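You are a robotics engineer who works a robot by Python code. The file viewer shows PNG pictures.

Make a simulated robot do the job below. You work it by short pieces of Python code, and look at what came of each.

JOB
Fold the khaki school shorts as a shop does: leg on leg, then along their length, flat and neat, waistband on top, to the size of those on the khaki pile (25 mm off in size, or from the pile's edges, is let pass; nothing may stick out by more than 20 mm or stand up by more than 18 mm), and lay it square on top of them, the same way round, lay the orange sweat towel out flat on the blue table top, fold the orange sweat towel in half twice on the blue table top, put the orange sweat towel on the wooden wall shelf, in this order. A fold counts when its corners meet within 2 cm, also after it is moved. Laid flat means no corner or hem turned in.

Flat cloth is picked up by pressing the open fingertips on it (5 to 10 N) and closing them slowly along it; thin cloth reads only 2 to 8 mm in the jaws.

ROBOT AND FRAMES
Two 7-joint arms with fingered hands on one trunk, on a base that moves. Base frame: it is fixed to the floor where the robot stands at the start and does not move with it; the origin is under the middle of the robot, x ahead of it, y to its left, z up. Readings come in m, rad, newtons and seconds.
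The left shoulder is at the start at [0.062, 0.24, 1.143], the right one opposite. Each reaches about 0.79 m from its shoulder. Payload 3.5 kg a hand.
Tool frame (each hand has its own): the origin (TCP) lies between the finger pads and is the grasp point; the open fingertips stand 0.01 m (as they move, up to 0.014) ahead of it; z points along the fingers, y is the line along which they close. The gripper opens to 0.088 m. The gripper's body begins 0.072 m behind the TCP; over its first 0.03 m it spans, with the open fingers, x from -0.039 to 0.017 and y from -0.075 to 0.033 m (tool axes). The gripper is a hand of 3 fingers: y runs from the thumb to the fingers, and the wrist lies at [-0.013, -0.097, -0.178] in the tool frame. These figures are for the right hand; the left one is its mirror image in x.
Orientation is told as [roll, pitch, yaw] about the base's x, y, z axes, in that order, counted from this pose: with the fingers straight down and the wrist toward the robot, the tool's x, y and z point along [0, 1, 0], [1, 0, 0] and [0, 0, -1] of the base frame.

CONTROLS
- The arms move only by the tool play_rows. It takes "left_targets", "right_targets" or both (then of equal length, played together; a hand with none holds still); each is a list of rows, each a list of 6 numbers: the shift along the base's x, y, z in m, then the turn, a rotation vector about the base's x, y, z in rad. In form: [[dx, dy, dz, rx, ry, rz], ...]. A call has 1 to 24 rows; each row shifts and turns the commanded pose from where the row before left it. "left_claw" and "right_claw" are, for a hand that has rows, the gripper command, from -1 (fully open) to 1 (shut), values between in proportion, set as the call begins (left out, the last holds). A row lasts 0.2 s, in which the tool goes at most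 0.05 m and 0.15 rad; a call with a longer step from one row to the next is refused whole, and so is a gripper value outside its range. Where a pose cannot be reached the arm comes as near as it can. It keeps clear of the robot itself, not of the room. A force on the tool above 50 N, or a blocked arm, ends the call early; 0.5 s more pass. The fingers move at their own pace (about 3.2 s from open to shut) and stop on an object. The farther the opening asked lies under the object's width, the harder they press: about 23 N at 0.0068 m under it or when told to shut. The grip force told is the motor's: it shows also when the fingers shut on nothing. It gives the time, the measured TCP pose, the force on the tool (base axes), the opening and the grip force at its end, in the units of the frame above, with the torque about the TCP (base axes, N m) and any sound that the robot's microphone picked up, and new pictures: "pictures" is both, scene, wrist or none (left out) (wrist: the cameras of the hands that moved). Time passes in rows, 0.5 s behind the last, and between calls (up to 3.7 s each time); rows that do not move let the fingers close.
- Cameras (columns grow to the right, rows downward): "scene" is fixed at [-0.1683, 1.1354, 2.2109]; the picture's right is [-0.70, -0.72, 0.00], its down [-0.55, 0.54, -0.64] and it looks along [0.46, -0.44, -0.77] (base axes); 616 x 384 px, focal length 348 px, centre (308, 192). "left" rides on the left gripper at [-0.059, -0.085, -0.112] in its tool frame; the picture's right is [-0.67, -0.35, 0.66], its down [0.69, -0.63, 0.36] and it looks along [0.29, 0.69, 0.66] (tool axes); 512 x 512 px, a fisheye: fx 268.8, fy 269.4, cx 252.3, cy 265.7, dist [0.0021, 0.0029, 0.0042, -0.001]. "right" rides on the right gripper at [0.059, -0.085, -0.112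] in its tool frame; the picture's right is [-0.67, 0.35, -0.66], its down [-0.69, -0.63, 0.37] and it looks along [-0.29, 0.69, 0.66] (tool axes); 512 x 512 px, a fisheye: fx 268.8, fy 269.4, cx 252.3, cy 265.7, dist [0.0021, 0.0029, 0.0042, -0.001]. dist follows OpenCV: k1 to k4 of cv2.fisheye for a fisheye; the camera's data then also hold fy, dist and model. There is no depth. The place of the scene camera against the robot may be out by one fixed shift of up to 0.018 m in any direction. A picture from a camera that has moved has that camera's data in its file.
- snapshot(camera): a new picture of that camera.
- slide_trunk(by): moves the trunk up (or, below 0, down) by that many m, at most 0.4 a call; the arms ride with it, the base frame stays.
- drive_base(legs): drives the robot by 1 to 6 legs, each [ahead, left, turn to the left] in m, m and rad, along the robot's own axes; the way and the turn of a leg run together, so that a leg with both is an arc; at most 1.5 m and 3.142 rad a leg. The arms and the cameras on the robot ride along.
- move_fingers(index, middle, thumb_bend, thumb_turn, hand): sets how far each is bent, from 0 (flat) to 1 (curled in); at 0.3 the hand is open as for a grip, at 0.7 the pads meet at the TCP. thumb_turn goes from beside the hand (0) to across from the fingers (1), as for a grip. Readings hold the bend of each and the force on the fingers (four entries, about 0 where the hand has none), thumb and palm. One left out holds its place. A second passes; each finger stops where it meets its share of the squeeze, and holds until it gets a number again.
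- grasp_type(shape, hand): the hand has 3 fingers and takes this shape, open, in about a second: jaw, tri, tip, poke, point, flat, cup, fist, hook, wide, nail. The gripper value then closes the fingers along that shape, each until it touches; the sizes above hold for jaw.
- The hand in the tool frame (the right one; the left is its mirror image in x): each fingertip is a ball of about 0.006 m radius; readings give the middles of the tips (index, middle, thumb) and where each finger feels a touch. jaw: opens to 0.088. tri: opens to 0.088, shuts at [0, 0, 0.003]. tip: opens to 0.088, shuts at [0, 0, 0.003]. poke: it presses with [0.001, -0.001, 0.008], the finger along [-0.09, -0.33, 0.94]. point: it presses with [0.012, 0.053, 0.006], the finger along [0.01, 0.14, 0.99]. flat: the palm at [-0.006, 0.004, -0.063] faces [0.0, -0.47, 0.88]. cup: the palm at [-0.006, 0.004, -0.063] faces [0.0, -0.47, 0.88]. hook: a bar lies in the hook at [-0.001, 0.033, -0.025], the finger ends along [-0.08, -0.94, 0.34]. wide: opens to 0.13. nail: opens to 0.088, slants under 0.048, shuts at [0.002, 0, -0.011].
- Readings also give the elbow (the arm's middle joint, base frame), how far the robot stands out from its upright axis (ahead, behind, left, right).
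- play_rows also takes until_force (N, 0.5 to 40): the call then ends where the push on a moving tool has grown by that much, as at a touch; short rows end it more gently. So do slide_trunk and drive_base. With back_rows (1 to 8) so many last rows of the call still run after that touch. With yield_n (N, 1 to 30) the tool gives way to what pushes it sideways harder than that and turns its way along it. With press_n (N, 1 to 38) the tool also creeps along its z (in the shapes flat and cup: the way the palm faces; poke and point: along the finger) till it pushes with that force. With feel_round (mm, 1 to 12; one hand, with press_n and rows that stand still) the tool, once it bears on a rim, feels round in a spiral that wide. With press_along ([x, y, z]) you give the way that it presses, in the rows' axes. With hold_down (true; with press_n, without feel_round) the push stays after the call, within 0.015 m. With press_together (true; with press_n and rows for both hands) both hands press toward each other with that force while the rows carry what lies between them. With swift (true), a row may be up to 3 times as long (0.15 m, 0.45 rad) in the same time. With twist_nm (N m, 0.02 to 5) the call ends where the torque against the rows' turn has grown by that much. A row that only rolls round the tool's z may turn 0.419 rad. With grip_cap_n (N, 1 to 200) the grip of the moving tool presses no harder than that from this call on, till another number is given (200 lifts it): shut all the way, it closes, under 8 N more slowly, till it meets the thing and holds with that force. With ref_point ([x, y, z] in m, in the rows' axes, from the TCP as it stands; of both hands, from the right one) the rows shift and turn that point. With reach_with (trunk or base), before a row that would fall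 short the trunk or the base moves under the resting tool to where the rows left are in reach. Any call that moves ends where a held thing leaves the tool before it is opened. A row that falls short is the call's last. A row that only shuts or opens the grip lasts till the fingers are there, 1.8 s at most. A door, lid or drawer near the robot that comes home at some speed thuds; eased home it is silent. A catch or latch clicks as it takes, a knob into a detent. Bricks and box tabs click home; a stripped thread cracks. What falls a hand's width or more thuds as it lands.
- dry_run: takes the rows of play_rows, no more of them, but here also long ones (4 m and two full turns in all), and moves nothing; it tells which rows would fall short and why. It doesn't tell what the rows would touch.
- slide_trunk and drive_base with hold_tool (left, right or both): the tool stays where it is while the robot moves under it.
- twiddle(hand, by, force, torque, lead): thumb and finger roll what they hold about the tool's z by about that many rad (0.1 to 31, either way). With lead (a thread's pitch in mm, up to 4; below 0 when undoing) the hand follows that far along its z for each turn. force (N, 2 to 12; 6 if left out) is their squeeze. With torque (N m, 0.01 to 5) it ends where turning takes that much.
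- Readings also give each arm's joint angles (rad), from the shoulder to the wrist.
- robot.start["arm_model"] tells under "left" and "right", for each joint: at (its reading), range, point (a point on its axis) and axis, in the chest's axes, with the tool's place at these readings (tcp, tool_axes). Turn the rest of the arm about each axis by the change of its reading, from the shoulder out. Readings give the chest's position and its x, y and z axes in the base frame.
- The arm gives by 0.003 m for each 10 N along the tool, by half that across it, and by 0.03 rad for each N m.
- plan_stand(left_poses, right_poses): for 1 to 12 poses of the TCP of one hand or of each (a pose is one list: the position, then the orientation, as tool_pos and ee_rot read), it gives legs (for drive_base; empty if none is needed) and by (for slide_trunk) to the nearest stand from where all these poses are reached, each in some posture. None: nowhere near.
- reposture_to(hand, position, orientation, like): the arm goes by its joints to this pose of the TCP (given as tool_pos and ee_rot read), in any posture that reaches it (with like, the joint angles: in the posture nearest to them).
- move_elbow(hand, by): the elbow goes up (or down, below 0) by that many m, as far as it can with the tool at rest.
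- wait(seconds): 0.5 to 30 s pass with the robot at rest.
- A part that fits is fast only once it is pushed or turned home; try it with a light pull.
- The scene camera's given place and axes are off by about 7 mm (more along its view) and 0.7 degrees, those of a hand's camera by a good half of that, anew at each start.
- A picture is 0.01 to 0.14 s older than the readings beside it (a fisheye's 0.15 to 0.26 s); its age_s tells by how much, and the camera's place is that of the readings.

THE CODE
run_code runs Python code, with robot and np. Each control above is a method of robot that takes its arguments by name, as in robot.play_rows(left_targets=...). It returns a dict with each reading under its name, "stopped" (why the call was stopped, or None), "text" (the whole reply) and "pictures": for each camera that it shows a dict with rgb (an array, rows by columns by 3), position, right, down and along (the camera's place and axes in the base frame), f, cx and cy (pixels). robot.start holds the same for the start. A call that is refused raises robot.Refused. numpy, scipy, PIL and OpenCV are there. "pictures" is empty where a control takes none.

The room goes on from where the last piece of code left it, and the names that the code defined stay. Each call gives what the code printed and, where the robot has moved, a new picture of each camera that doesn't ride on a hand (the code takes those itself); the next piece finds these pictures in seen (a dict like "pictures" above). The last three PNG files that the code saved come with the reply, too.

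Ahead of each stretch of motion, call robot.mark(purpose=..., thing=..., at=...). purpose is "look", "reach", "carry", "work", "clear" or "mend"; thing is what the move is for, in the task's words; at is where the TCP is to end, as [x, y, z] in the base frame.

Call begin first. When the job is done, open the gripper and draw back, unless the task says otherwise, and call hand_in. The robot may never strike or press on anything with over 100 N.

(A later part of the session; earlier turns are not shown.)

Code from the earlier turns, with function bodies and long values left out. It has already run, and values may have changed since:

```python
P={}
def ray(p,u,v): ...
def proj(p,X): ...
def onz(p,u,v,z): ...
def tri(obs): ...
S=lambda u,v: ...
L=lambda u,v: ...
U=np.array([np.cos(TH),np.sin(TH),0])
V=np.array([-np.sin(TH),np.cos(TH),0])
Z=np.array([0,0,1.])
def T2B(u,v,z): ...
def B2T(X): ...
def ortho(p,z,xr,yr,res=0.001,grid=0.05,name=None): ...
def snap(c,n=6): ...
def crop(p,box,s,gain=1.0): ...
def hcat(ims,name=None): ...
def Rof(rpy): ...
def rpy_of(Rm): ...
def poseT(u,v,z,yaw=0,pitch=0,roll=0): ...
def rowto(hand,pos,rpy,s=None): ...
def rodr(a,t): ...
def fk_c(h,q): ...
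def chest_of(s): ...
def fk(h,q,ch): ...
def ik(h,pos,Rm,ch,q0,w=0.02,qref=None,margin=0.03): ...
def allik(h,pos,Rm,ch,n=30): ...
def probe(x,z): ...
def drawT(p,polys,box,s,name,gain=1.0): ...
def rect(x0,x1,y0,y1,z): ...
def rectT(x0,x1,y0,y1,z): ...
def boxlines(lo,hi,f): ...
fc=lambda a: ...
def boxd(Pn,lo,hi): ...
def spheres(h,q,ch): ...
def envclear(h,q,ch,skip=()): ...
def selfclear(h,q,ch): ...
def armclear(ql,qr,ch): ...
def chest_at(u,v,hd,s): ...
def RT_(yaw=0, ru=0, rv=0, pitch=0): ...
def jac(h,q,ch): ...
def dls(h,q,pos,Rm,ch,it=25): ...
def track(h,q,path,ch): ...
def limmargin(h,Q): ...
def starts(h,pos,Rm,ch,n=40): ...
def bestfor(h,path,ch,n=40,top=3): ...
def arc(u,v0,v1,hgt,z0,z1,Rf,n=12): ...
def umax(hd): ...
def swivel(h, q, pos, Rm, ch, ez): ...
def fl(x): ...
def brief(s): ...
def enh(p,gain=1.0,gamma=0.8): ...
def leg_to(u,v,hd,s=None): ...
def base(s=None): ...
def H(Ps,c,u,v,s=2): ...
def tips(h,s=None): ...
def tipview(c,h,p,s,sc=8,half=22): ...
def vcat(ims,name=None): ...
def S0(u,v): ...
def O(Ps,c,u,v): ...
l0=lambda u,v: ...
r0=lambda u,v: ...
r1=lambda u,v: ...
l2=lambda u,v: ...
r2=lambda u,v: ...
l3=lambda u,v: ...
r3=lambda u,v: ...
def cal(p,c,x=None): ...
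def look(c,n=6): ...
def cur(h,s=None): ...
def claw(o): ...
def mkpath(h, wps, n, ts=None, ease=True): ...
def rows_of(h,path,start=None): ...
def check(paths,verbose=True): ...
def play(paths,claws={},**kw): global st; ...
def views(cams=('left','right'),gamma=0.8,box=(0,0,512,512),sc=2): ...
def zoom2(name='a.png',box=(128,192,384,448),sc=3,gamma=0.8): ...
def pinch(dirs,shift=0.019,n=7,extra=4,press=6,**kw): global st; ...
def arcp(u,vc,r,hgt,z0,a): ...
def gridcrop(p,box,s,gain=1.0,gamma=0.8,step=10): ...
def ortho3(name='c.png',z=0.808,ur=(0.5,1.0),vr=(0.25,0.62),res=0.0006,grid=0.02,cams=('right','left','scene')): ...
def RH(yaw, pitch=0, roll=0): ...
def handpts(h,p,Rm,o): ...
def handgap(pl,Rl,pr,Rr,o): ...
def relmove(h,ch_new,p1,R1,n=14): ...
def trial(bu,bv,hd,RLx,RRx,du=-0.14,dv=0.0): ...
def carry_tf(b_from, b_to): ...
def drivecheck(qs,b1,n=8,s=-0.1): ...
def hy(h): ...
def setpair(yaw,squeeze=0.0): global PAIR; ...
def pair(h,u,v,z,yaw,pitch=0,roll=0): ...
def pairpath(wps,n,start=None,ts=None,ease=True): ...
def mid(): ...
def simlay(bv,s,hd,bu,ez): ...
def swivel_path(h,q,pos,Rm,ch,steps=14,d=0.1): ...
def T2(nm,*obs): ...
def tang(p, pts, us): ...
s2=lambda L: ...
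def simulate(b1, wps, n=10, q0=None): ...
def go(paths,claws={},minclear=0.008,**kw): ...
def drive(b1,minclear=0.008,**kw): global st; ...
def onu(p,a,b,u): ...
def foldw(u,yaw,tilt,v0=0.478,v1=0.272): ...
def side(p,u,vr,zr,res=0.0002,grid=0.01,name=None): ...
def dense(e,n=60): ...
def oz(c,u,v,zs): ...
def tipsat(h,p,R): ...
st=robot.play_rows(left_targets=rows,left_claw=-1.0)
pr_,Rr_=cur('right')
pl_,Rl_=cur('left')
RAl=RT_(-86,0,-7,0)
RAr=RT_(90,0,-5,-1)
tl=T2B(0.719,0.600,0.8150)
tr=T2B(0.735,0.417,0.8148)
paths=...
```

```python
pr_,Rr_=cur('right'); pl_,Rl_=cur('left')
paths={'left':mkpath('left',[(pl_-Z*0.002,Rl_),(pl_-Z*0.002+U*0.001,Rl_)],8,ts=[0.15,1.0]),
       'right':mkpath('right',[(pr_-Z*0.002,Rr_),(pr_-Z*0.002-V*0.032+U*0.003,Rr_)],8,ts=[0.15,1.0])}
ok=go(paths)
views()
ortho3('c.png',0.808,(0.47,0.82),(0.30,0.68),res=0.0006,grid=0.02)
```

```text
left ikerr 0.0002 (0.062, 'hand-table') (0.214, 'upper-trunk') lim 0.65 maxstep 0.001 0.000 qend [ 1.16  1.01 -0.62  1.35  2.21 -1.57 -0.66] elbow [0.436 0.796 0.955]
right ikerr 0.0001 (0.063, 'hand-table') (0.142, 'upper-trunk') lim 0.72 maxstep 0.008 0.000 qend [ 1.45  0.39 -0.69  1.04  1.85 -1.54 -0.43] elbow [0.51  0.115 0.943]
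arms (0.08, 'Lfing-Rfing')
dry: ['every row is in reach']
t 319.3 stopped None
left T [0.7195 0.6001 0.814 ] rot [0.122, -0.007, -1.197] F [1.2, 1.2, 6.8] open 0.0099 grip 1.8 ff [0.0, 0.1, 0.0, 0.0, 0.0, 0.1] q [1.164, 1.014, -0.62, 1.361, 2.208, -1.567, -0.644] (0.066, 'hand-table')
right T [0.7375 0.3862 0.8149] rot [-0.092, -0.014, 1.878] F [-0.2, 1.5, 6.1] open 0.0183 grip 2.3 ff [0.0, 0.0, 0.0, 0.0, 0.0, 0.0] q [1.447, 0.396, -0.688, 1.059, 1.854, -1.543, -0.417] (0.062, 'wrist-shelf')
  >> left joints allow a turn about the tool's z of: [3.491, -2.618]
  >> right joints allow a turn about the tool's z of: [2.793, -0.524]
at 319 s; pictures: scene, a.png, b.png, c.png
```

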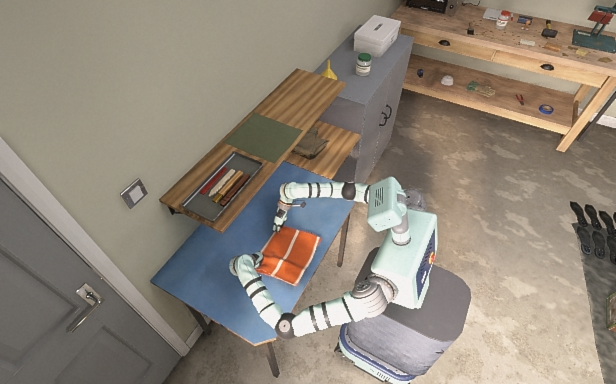

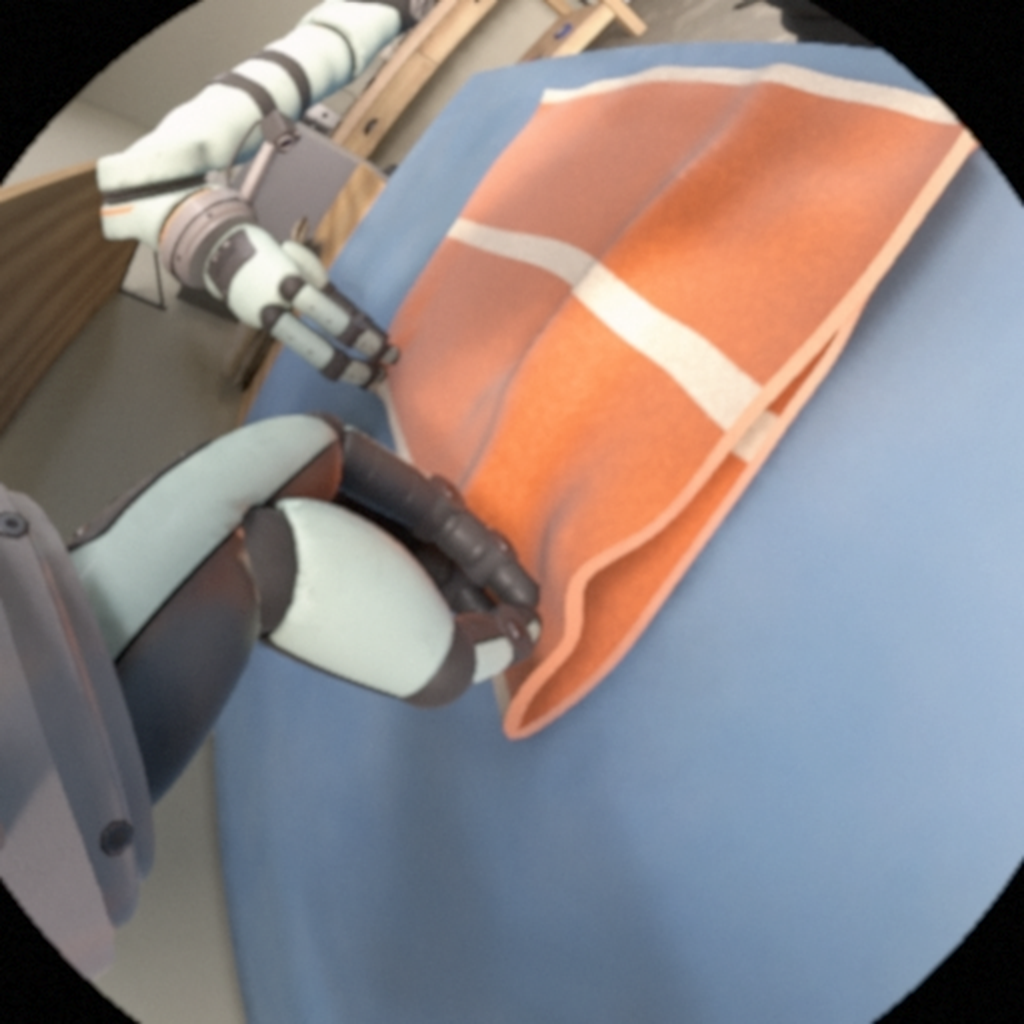

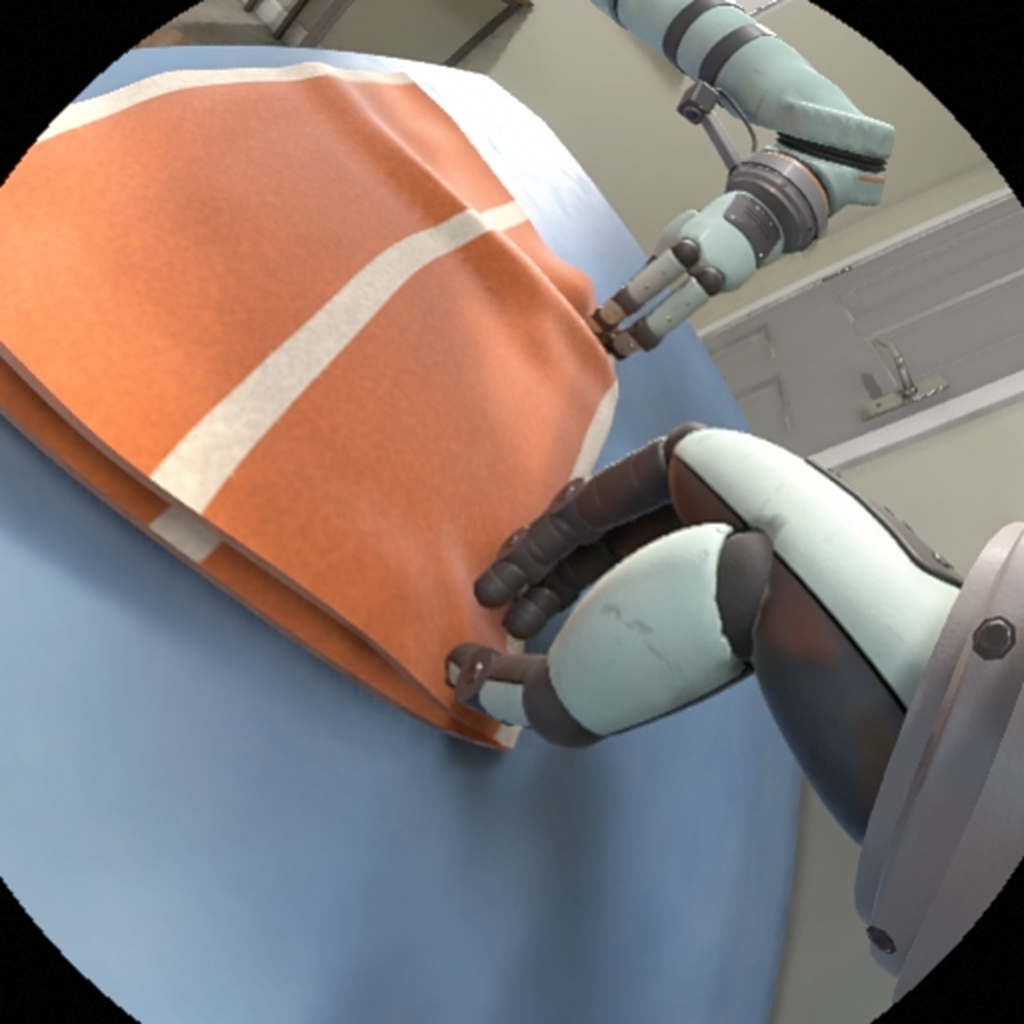

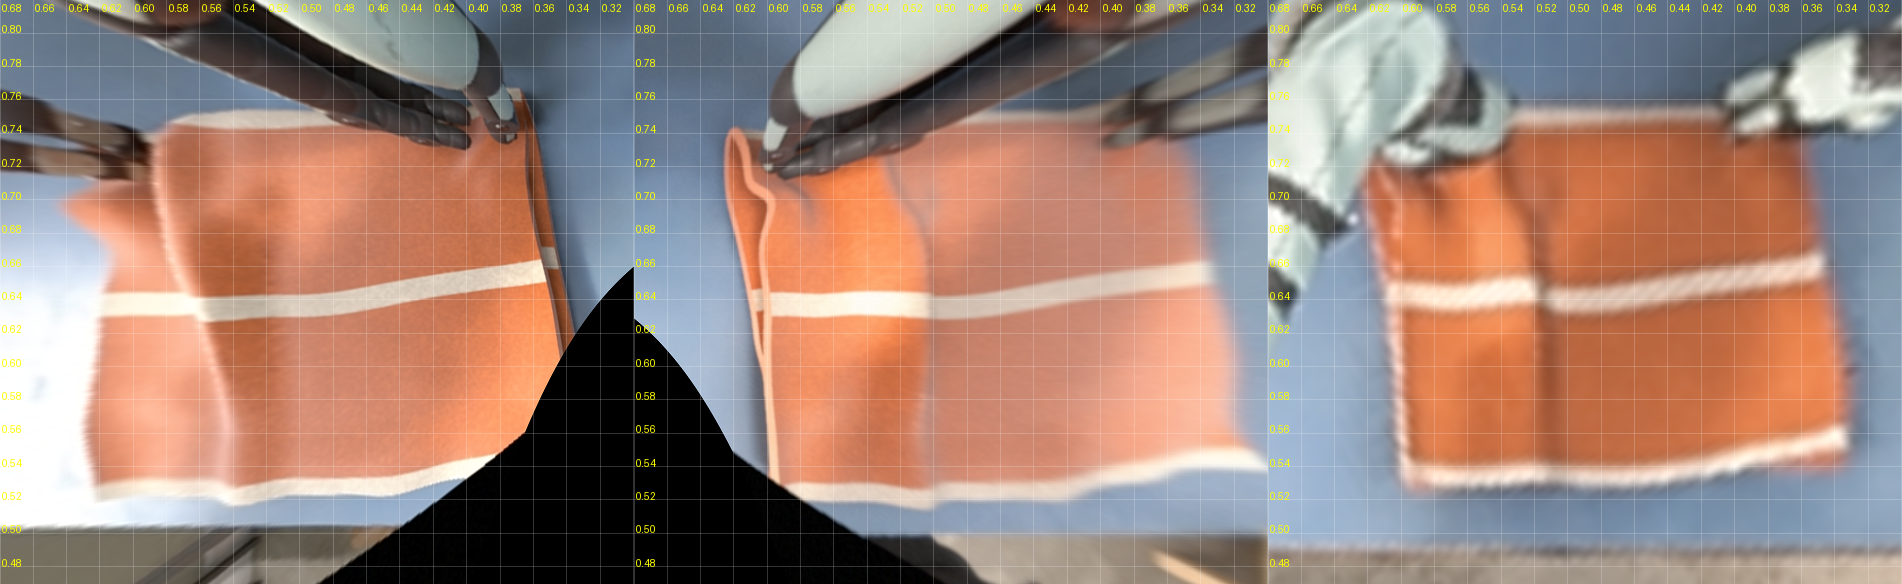

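```python
pr_,Rr_=cur('right'); pl_,Rl_=cur('left')
paths={'left':mkpath('left',[(pl_-V*0.020+U*0.002,Rl_)],5),
       'right':mkpath('right',[(pr_-V*0.018+U*0.002-Z*0.0005,Rr_)],5)}
ok=go(paths)
views()
P['scene']=look('scene',10)
ortho(enh(P['scene']),0.808,(0.48,0.82),(0.28,0.66),res=0.00035,grid=0.02,name='c.png')
```

```text
left ikerr 0.0001 (0.062, 'hand-table') (0.211, 'upper-trunk') lim 0.66 maxstep 0.005 0.000 qend [ 1.18  0.98 -0.64  1.36  2.17 -1.55 -0.62] elbow [0.443 0.788 0.953]
right ikerr 0.0001 (0.063, 'hand-table') (0.151, 'upper-trunk') lim 0.79 maxstep 0.005 0.000 qend [ 1.43  0.42 -0.68  1.06  1.87 -1.56 -0.44] elbow [0.508 0.102 0.941]
arms (0.11, 'Lfing-Rfing')
dry: ['every row is in reach']
t 320.7 stopped None
left T [0.7217 0.5803 0.8147] rot [0.122, -0.005, -1.197] F [-1.3, 5.2, 6.3] open 0.0067 grip 0.0 ff [0.1, 0.0, 0.1, 0.1, 0.1, 0.1] q [1.189, 0.981, -0.641, 1.372, 2.173, -1.552, -0.607] (0.066, 'hand-table')
right T [0.74   0.3683 0.815 ] rot [-0.091, -0.014, 1.876] F [-2.9, 2.5, 5.1] open 0.0174 grip 0.5 ff [0.1, 0.0, 0.0, 0.0, 0.1, 0.0] q [1.429, 0.433, -0.674, 1.079, 1.878, -1.562, -0.429] (0.061, 'wrist-shelf')
  >> left joints allow a turn about the tool's z of: [3.491, -2.443]
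  >> right joints allow a turn about the tool's z of: [2.967, -0.524]
at 321 s; pictures: scene, a.png, b.png, c.png
```

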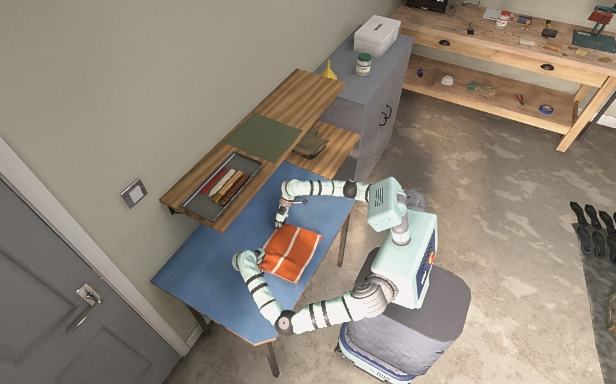

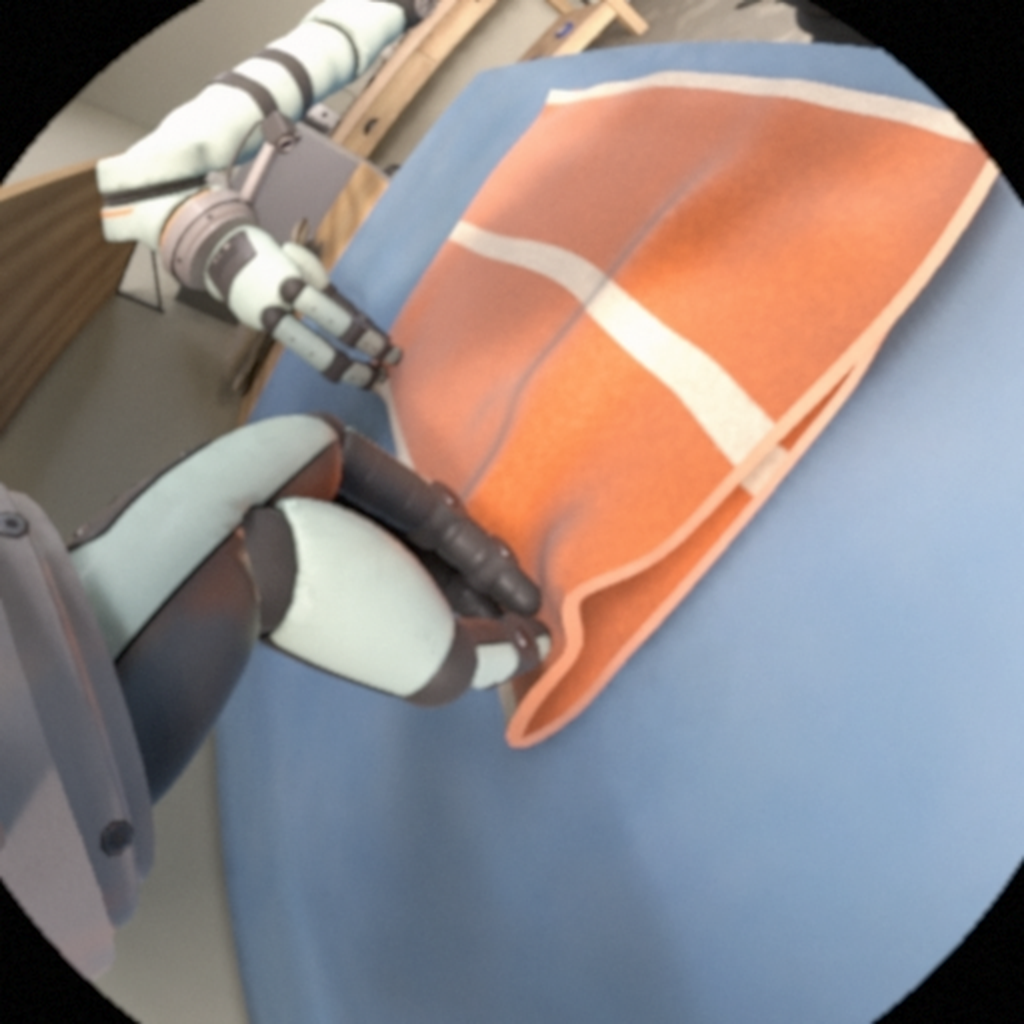

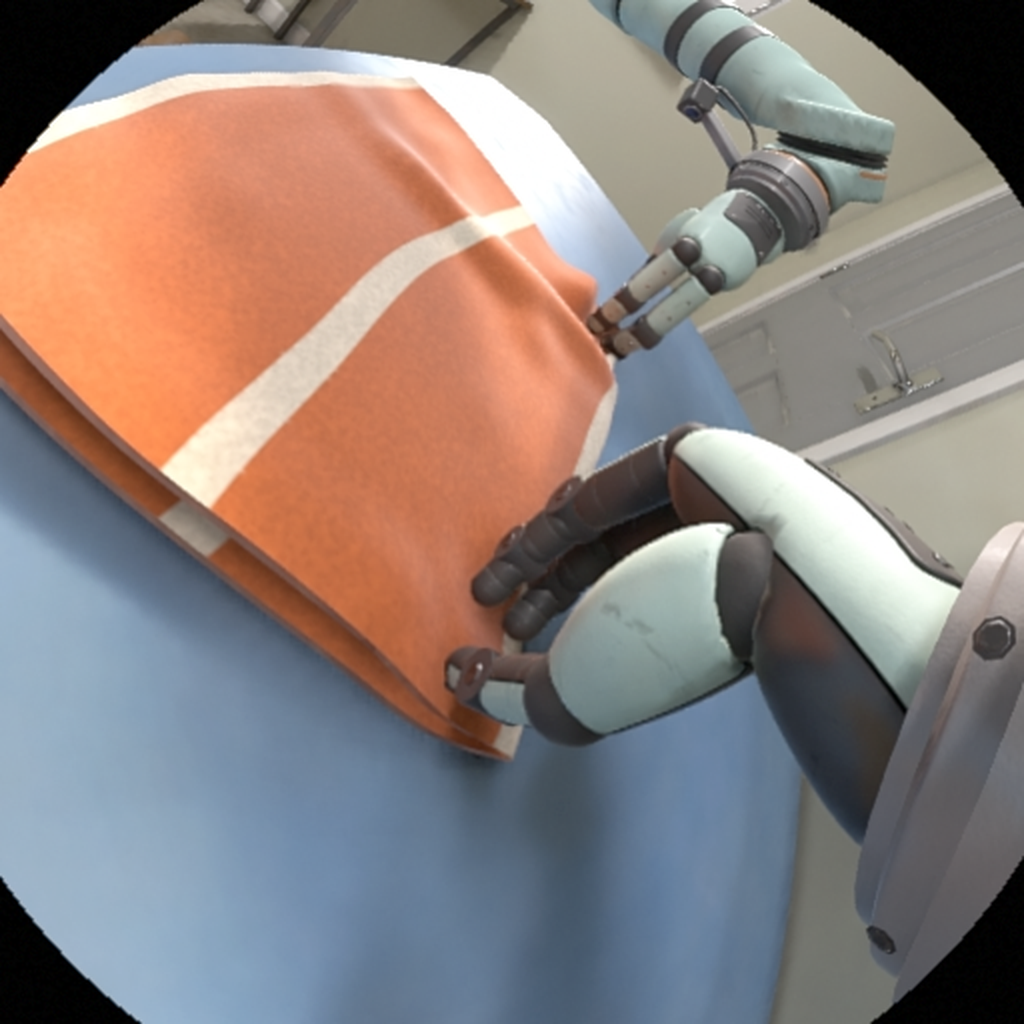

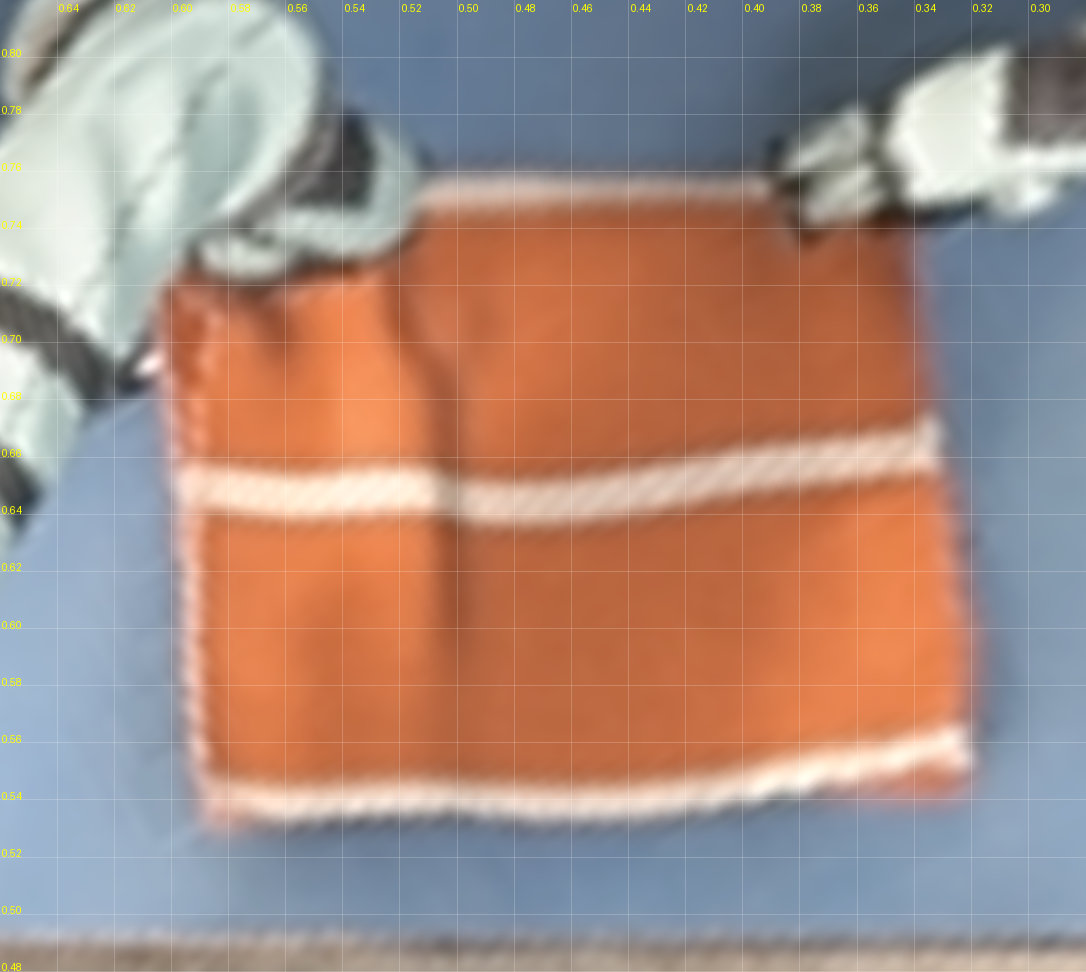

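```python
pr_,Rr_=cur('right'); pl_,Rl_=cur('left')
RGl=RT_(-84,0,-11,0); RGr=RT_(93,0,-4,-1)
paths={'left':mkpath('left',[(pl_+Z*0.022,Rl_),(T2B(0.728,0.53,0.852),RGl),(T2B(0.741,0.41,0.855),RGl),(T2B(0.742,0.375,0.842),RGl)],14,ts=[0.15,0.42,0.82,1.0]),
       'right':mkpath('right',[(pr_+Z*0.024,Rr_),(T2B(0.66,0.355,0.856),RGr),(T2B(0.585,0.353,0.852),RGr),(T2B(0.576,0.353,0.842),RGr)],14,ts=[0.15,0.42,0.78,1.0])}
robot.mark(purpose='reach',thing='orange sweat towel (right edge, for the second fold)',at=fl(T2B(0.576,0.353,0.816)))
ok=go(paths,claws={'left':0.035,'right':0.035})
views()
ortho3('c.png',0.806,(0.50,0.82),(0.28,0.64),res=0.00058,grid=0.02)
```

```text
left ikerr 0.0004 (0.046, 'wrist-shelf') (0.17, 'upper-trunk') lim 0.65 maxstep 0.030 0.026 qend [ 1.45  0.6  -0.81  1.29  1.82 -1.37 -0.3 ] elbow [0.507 0.668 0.962]
right ikerr 0.0003 (0.04, 'wrist-shelf') (0.155, 'upper-trunk') lim 0.59 maxstep 0.033 0.019 qend [ 1.23  0.7  -0.72  1.92  1.88 -1.58  0.09] elbow [0.473 0.008 0.918]
arms (0.073, 'Lcam-Rfing')
dry: ['every row is in reach']
t 324.6 stopped None
left T [0.7418 0.3751 0.8396] rot [0.194, -0.019, -1.164] F [0.5, 0.6, 1.9] open 0.0336 grip 0.0 ff [0.0, 0.0, 0.1, 0.0, 0.0, 0.0] q [1.457, 0.616, -0.831, 1.318, 1.824, -1.354, -0.293] (0.056, 'wrist-shelf')
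right T [0.5761 0.3516 0.8391] rot [-0.07, -0.01, 1.93] F [0.6, -0.1, 0.3] open 0.0331 grip 0.0 ff [0.0, 0.0, 0.0, 0.1, 0.0, 0.0] q [1.225, 0.707, -0.717, 1.937, 1.881, -1.588, 0.098] (0.055, 'fore-table')
  >> left joints allow a turn about the tool's z of: [0.873, -1.745]
  >> right joints allow a turn about the tool's z of: [1.92, -1.571]
at 325 s; pictures: scene, a.png, b.png, c.png
```

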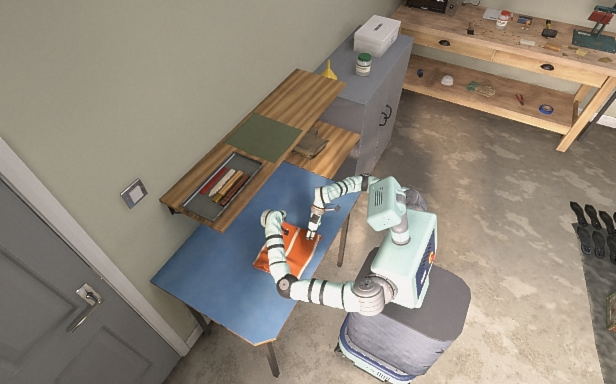

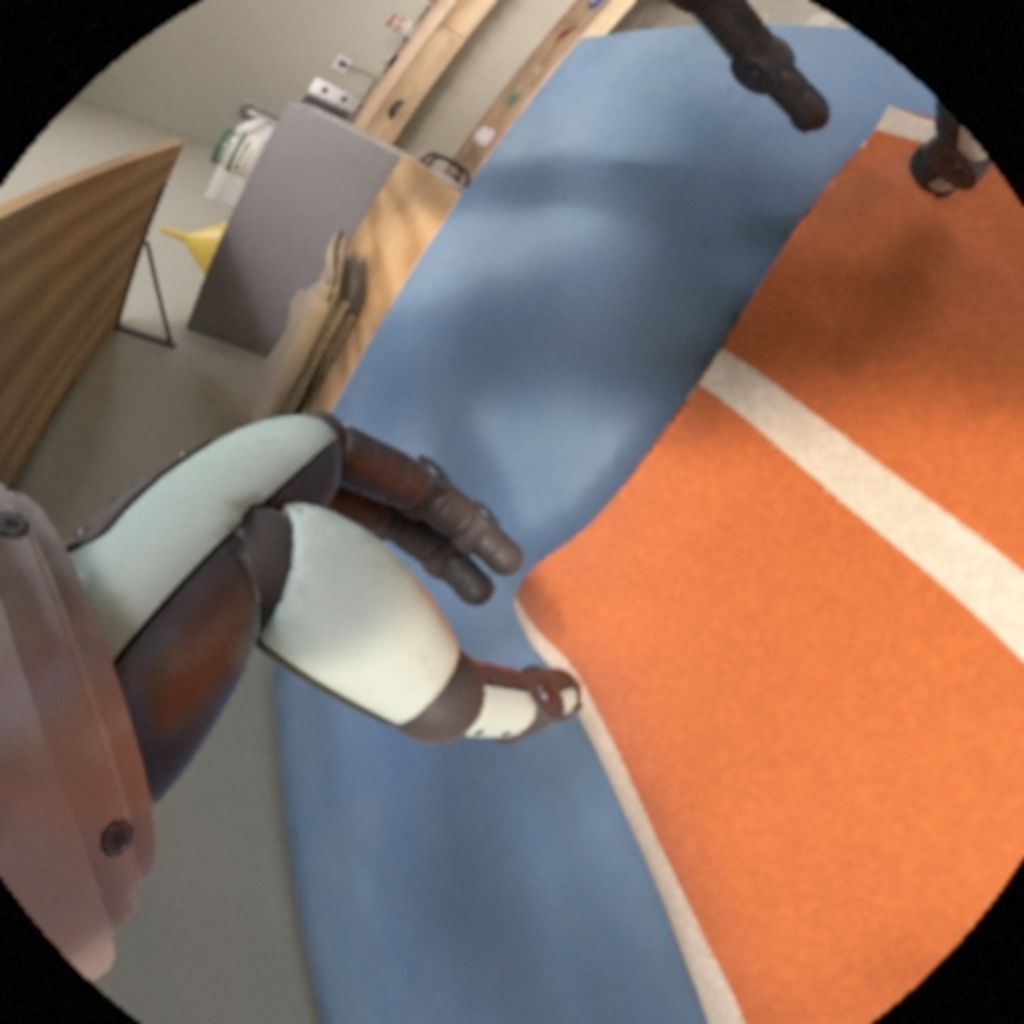

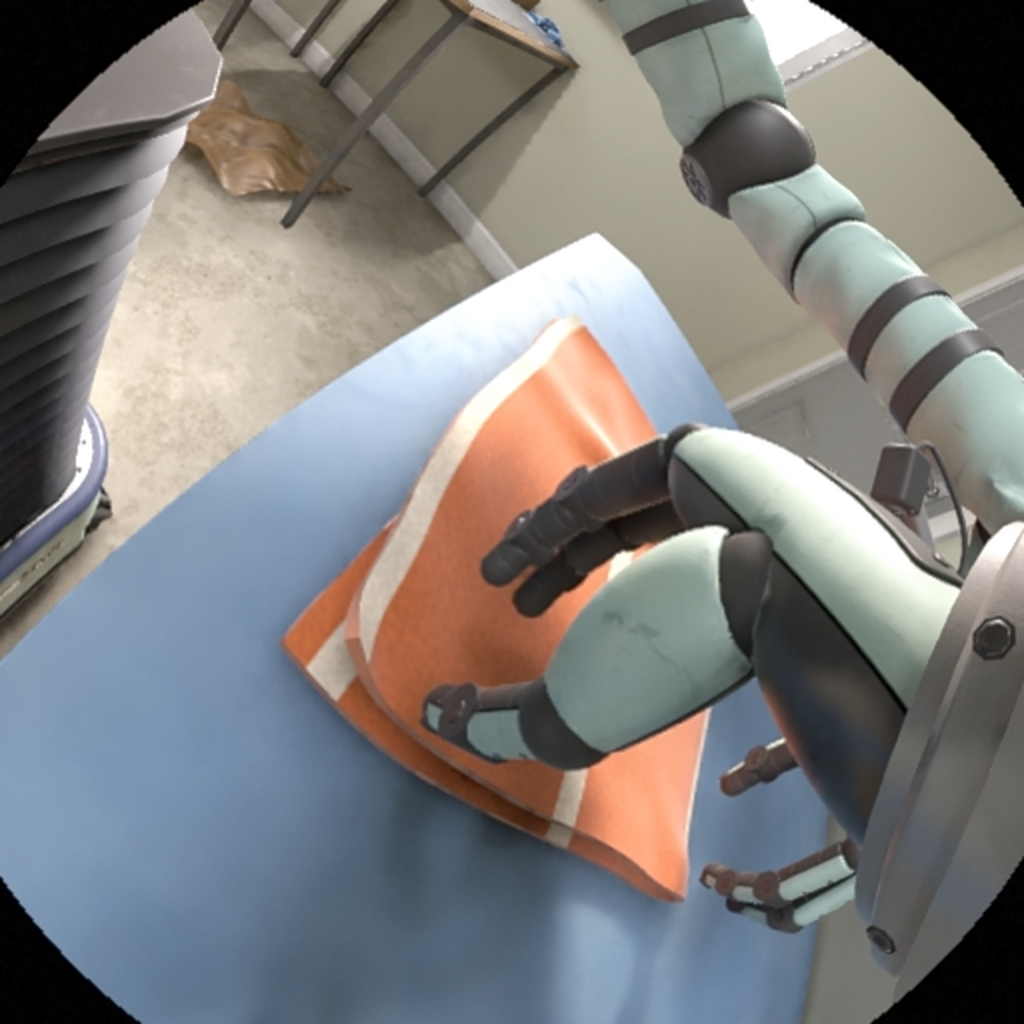

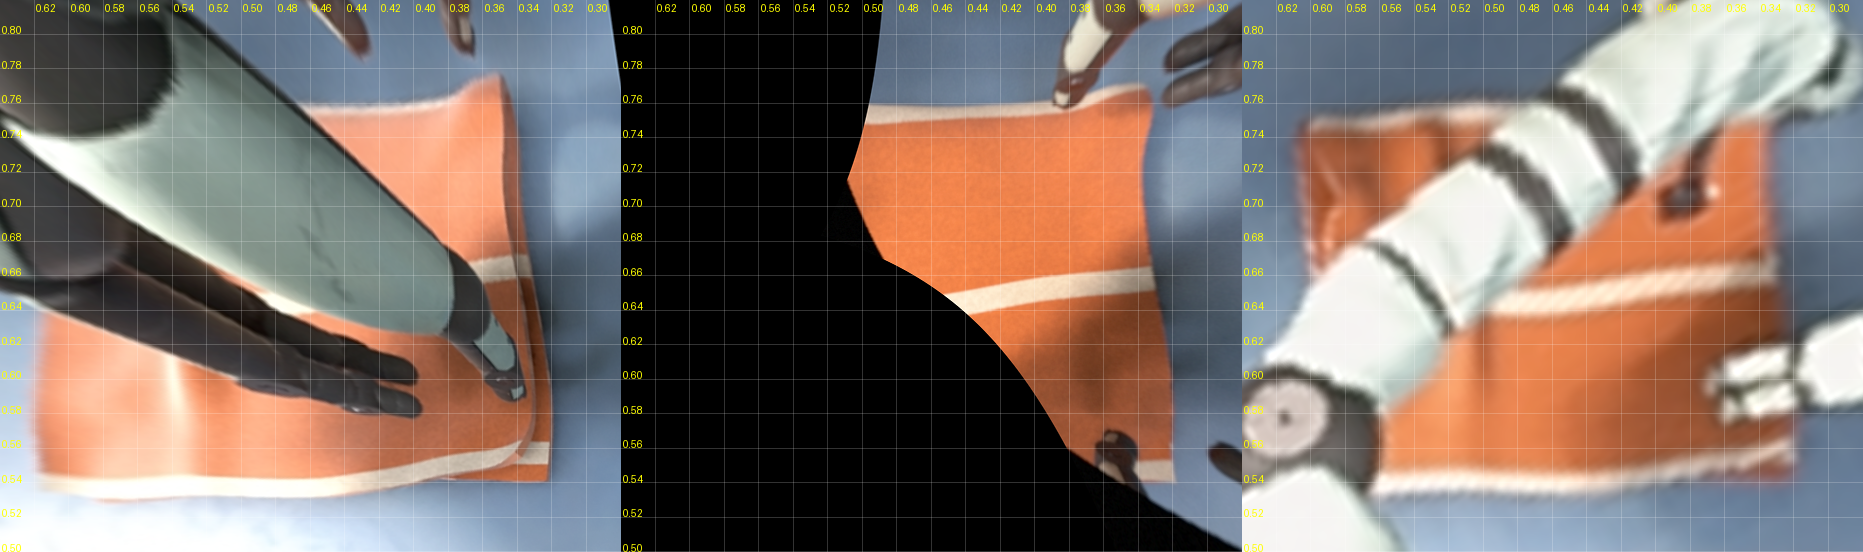

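```python
X=T2('near right top corner',H(P,'left',888,105),H(P,'right',353,637))
X=T2('far right corner',H(P,'left',514,598),H(P,'right',686,897))
X=T2('mid stripe top layer far side',H(P,'left',698,381),H(P,'right',574,826))
X=T2('mid stripe top layer near side',H(P,'left',722,348),H(P,'right',552,818))
for a in ((286,643),(334,703),(400,762),(470,803),(568,848),(640,886)): oz('right',(a[0]+.5)/2-.5,(a[1]+.5)/2-.5,(0.803,))
for a in ((380,700),(430,745),(490,785)): oz('right',(a[0]+.5)/2-.5,(a[1]+.5)/2-.5,(0.809,0.813))
for h in ('left','right'): print(np.round([B2T(t) for t in tips(h)],4))
hcat([gridcrop(P['right'],(130,290,270,430),6),gridcrop(P['right'],(260,380,370,470),7)],'a.png')
hcat([gridcrop(P['right'],(255,145,315,205),10),ortho(enh(P['scene']),0.806,(0.50,0.78),(0.52,0.64),res=0.0004,grid=0.01)],'b.png')
```

```text
near right top corner [0.553 0.333 0.82 ] [0.0001 0.0001]
far right corner [0.76  0.346 0.816] [0.0007 0.0007]
mid stripe top layer far side [0.664 0.34  0.813] [0.0005 0.0005]
mid stripe top layer near side [0.652 0.337 0.813] [0.0001 0.0001]
right (142.75, 321.25) [(np.float64(0.5432), np.float64(0.3249), np.float64(0.803))]
right (166.75, 351.25) [(np.float64(0.5648), np.float64(0.3219), np.float64(0.803))]
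right (199.75, 380.75) [(np.float64(0.5927), np.float64(0.3218), np.float64(0.803))]
right (234.75, 401.25) [(np.float64(0.6232), np.float64(0.3262), np.float64(0.803))]
right (283.75, 423.75) [(np.float64(0.677), np.float64(0.3361), np.float64(0.803))]
right (319.75, 442.75) [(np.float64(0.7356), np.float64(0.3424), np.float64(0.803))]
right (189.75, 349.75) [(np.float64(0.5735), np.float64(0.33), np.float64(0.809)), (np.float64(0.5718), np.float64(0.3282), np.float64(0.813))]
right (214.75, 372.25) [(np.float64(0.5953), np.float64(0.3302), np.float64(0.809)), (np.float64(0.5929), np.float64(0.3283), np.float64(0.813))]
right (244.75, 392.25) [(np.float64(0.6228), np.float64(0.3333), np.float64(0.809)), (np.float64(0.6196), np.float64(0.3313), np.float64(0.813))]
[[0.7394 0.3518 0.8354]
 [0.7544 0.3533 0.8377]
 [0.7392 0.3992 0.8366]]
[[0.5705 0.3751 0.8348]
 [0.5843 0.3767 0.8363]
 [0.578  0.3286 0.8359]]
at 325 s; pictures: a.png, b.png
```

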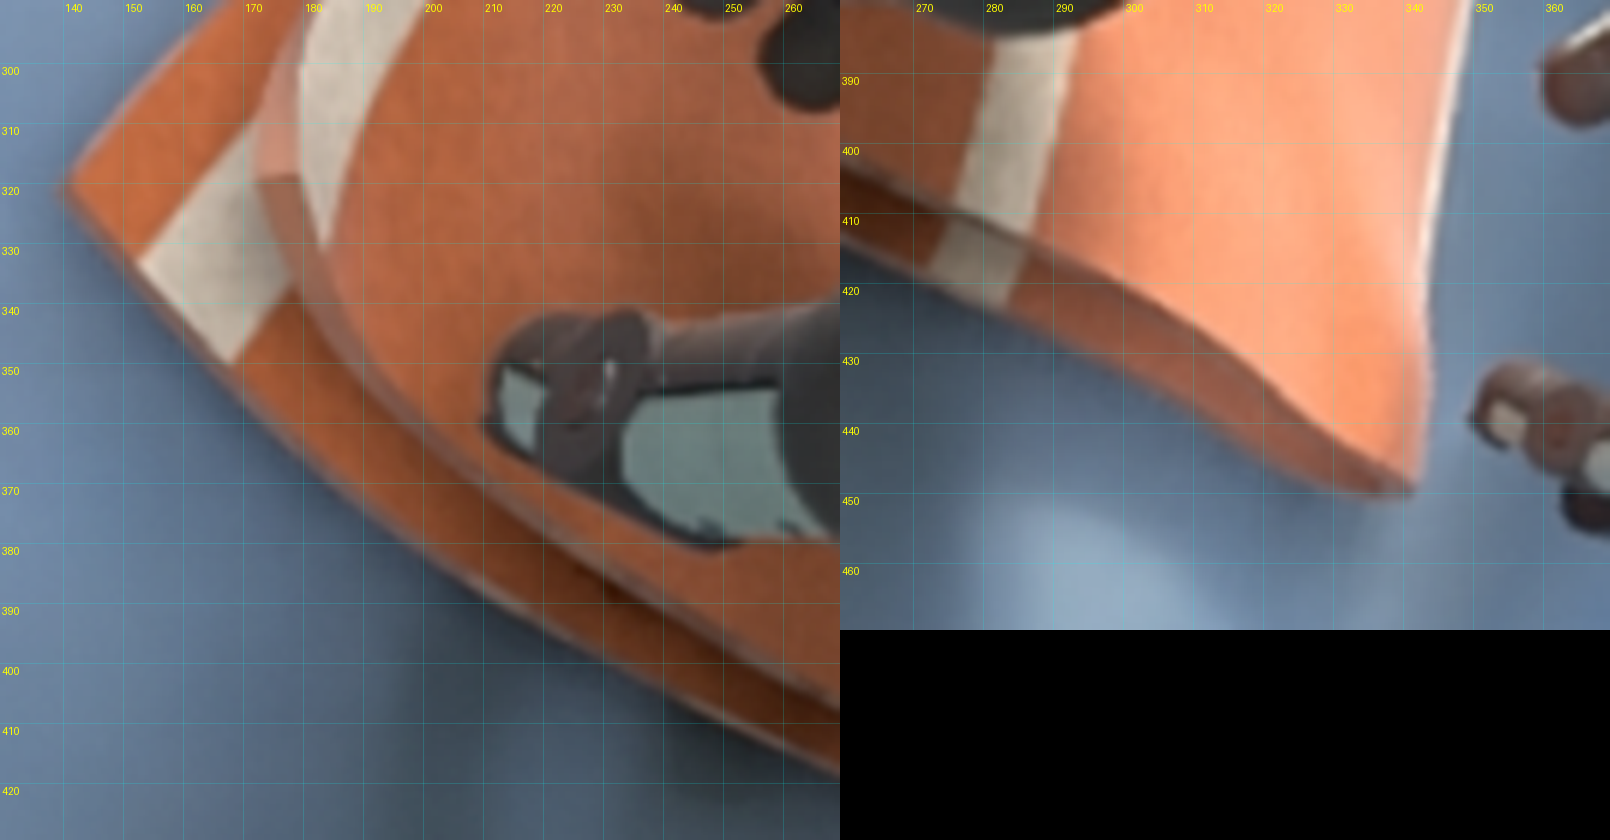

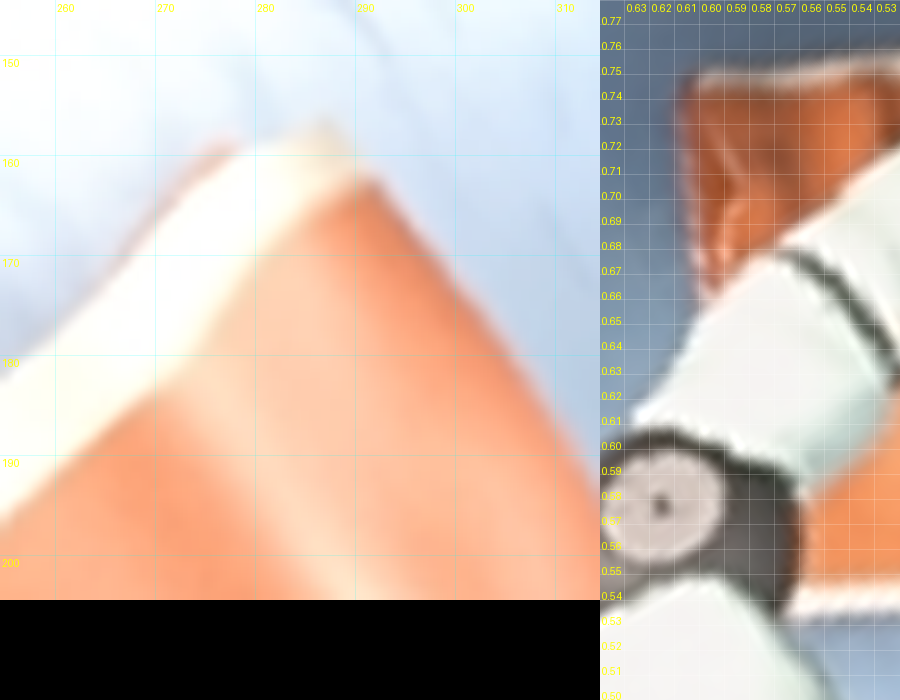

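```python
paths={'left':mkpath('left',[(T2B(0.738,0.3755,0.826),RGl),(T2B(0.738,0.3755,0.8175),RGl)],5),
       'right':mkpath('right',[(T2B(0.573,0.3560,0.826),RGr),(T2B(0.573,0.3560,0.8175),RGr)],5)}
ok=go(paths)
if ok:
    for h in ('left','right'): print(np.round([B2T(t) for t in tips(h)],4))
    P['right']=look('right',4); Pe=P['right']
    pinch({'left':-cur('left')[1][:,1]*np.array([1,1,0]),'right':cur('right')[1][:,1]*np.array([1,1,0])},shift=0.0135,n=5,extra=4,press=8,press_along=[0,0,-1],grip_cap_n=10)
    for h in ('left','right'): print(np.round([B2T(t) for t in tips(h)],4))
    views()
    hcat([gridcrop(Pe,(130,260,290,420),5),gridcrop(P['right'],(130,260,290,420),5)],'c.png')
```

```text
left ikerr 0.0001 (0.06, 'wrist-shelf') (0.171, 'upper-trunk') lim 1.01 maxstep 0.006 0.001 qend [ 1.41  0.61 -0.84  1.32  1.79 -1.32 -0.32] elbow [0.504 0.673 0.949]
right ikerr 0.0001 (0.037, 'fore-table') (0.184, 'upper-trunk') lim 0.58 maxstep 0.006 0.002 qend [ 1.18  0.67 -0.73  1.93  1.81 -1.56  0.07] elbow [0.467 0.01  0.899]
arms (0.071, 'Lcam-Rfing')
dry: ['every row is in reach']
t 326.0 stopped None
left T [0.738  0.3758 0.8181] rot [0.194, -0.019, -1.164] F [-2.0, -1.0, 1.7] open 0.0336 grip 0.1 ff [0.0, 0.0, 0.0, 0.1, 0.1, 0.0] q [1.414, 0.609, -0.836, 1.328, 1.787, -1.319, -0.312] (0.068, 'hand-table')
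right T [0.5727 0.3561 0.8178] rot [-0.065, -0.019, 1.93] F [0.7, 1.4, 1.0] open 0.0333 grip 0.0 ff [0.0, 0.0, 0.0, 0.0, 0.0, 0.1] q [1.178, 0.682, -0.731, 1.932, 1.826, -1.557, 0.066] (0.038, 'fore-table')
  >> left joints allow a turn about the tool's z of: [0.873, -1.571]
  >> right joints allow a turn about the tool's z of: [1.92, -1.745]
[[0.7359 0.3506 0.814 ]
 [0.7505 0.354  0.8162]
 [0.7354 0.3999 0.8151]]
[[0.5671 0.3796 0.8138]
 [0.5808 0.3813 0.8152]
 [0.5746 0.3332 0.8144]]
t 328.2 stopped None
left T [0.7358 0.3881 0.8158] rot [0.195, -0.021, -1.164] F [0.7, -3.3, 7.8] open 0.0 grip 10.6 ff [0.0, 0.1, 0.1, 0.0, 0.0, 0.1] q [1.391, 0.637, -0.826, 1.351, 1.796, -1.319, -0.33] (0.066, 'hand-table')
right T [0.5718 0.3698 0.815 ] rot [-0.066, -0.019, 1.93] F [0.9, 1.0, 7.5] open 0.0046 grip 10.2 ff [0.0, 0.1, 0.0, 0.0, 0.0, 0.1] q [1.194, 0.646, -0.754, 1.908, 1.796, -1.55, 0.077] (0.037, 'fore-table')
  >> left_mean force: [0.94, -3.55, 8.37]
  >> right_mean force: [1.02, -0.19, 6.66]
  >> left joints allow a turn about the tool's z of: [1.047, -1.571]
  >> right joints allow a turn about the tool's z of: [1.92, -1.745]
[[0.7323 0.3848 0.8108]
 [0.7458 0.3855 0.8139]
 [0.7355 0.3994 0.8137]]
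[[0.5668 0.3734 0.8129]
 [0.581  0.3716 0.8144]
 [0.573  0.3568 0.8125]]
at 328 s; pictures: scene, a.png, b.png, c.png
```

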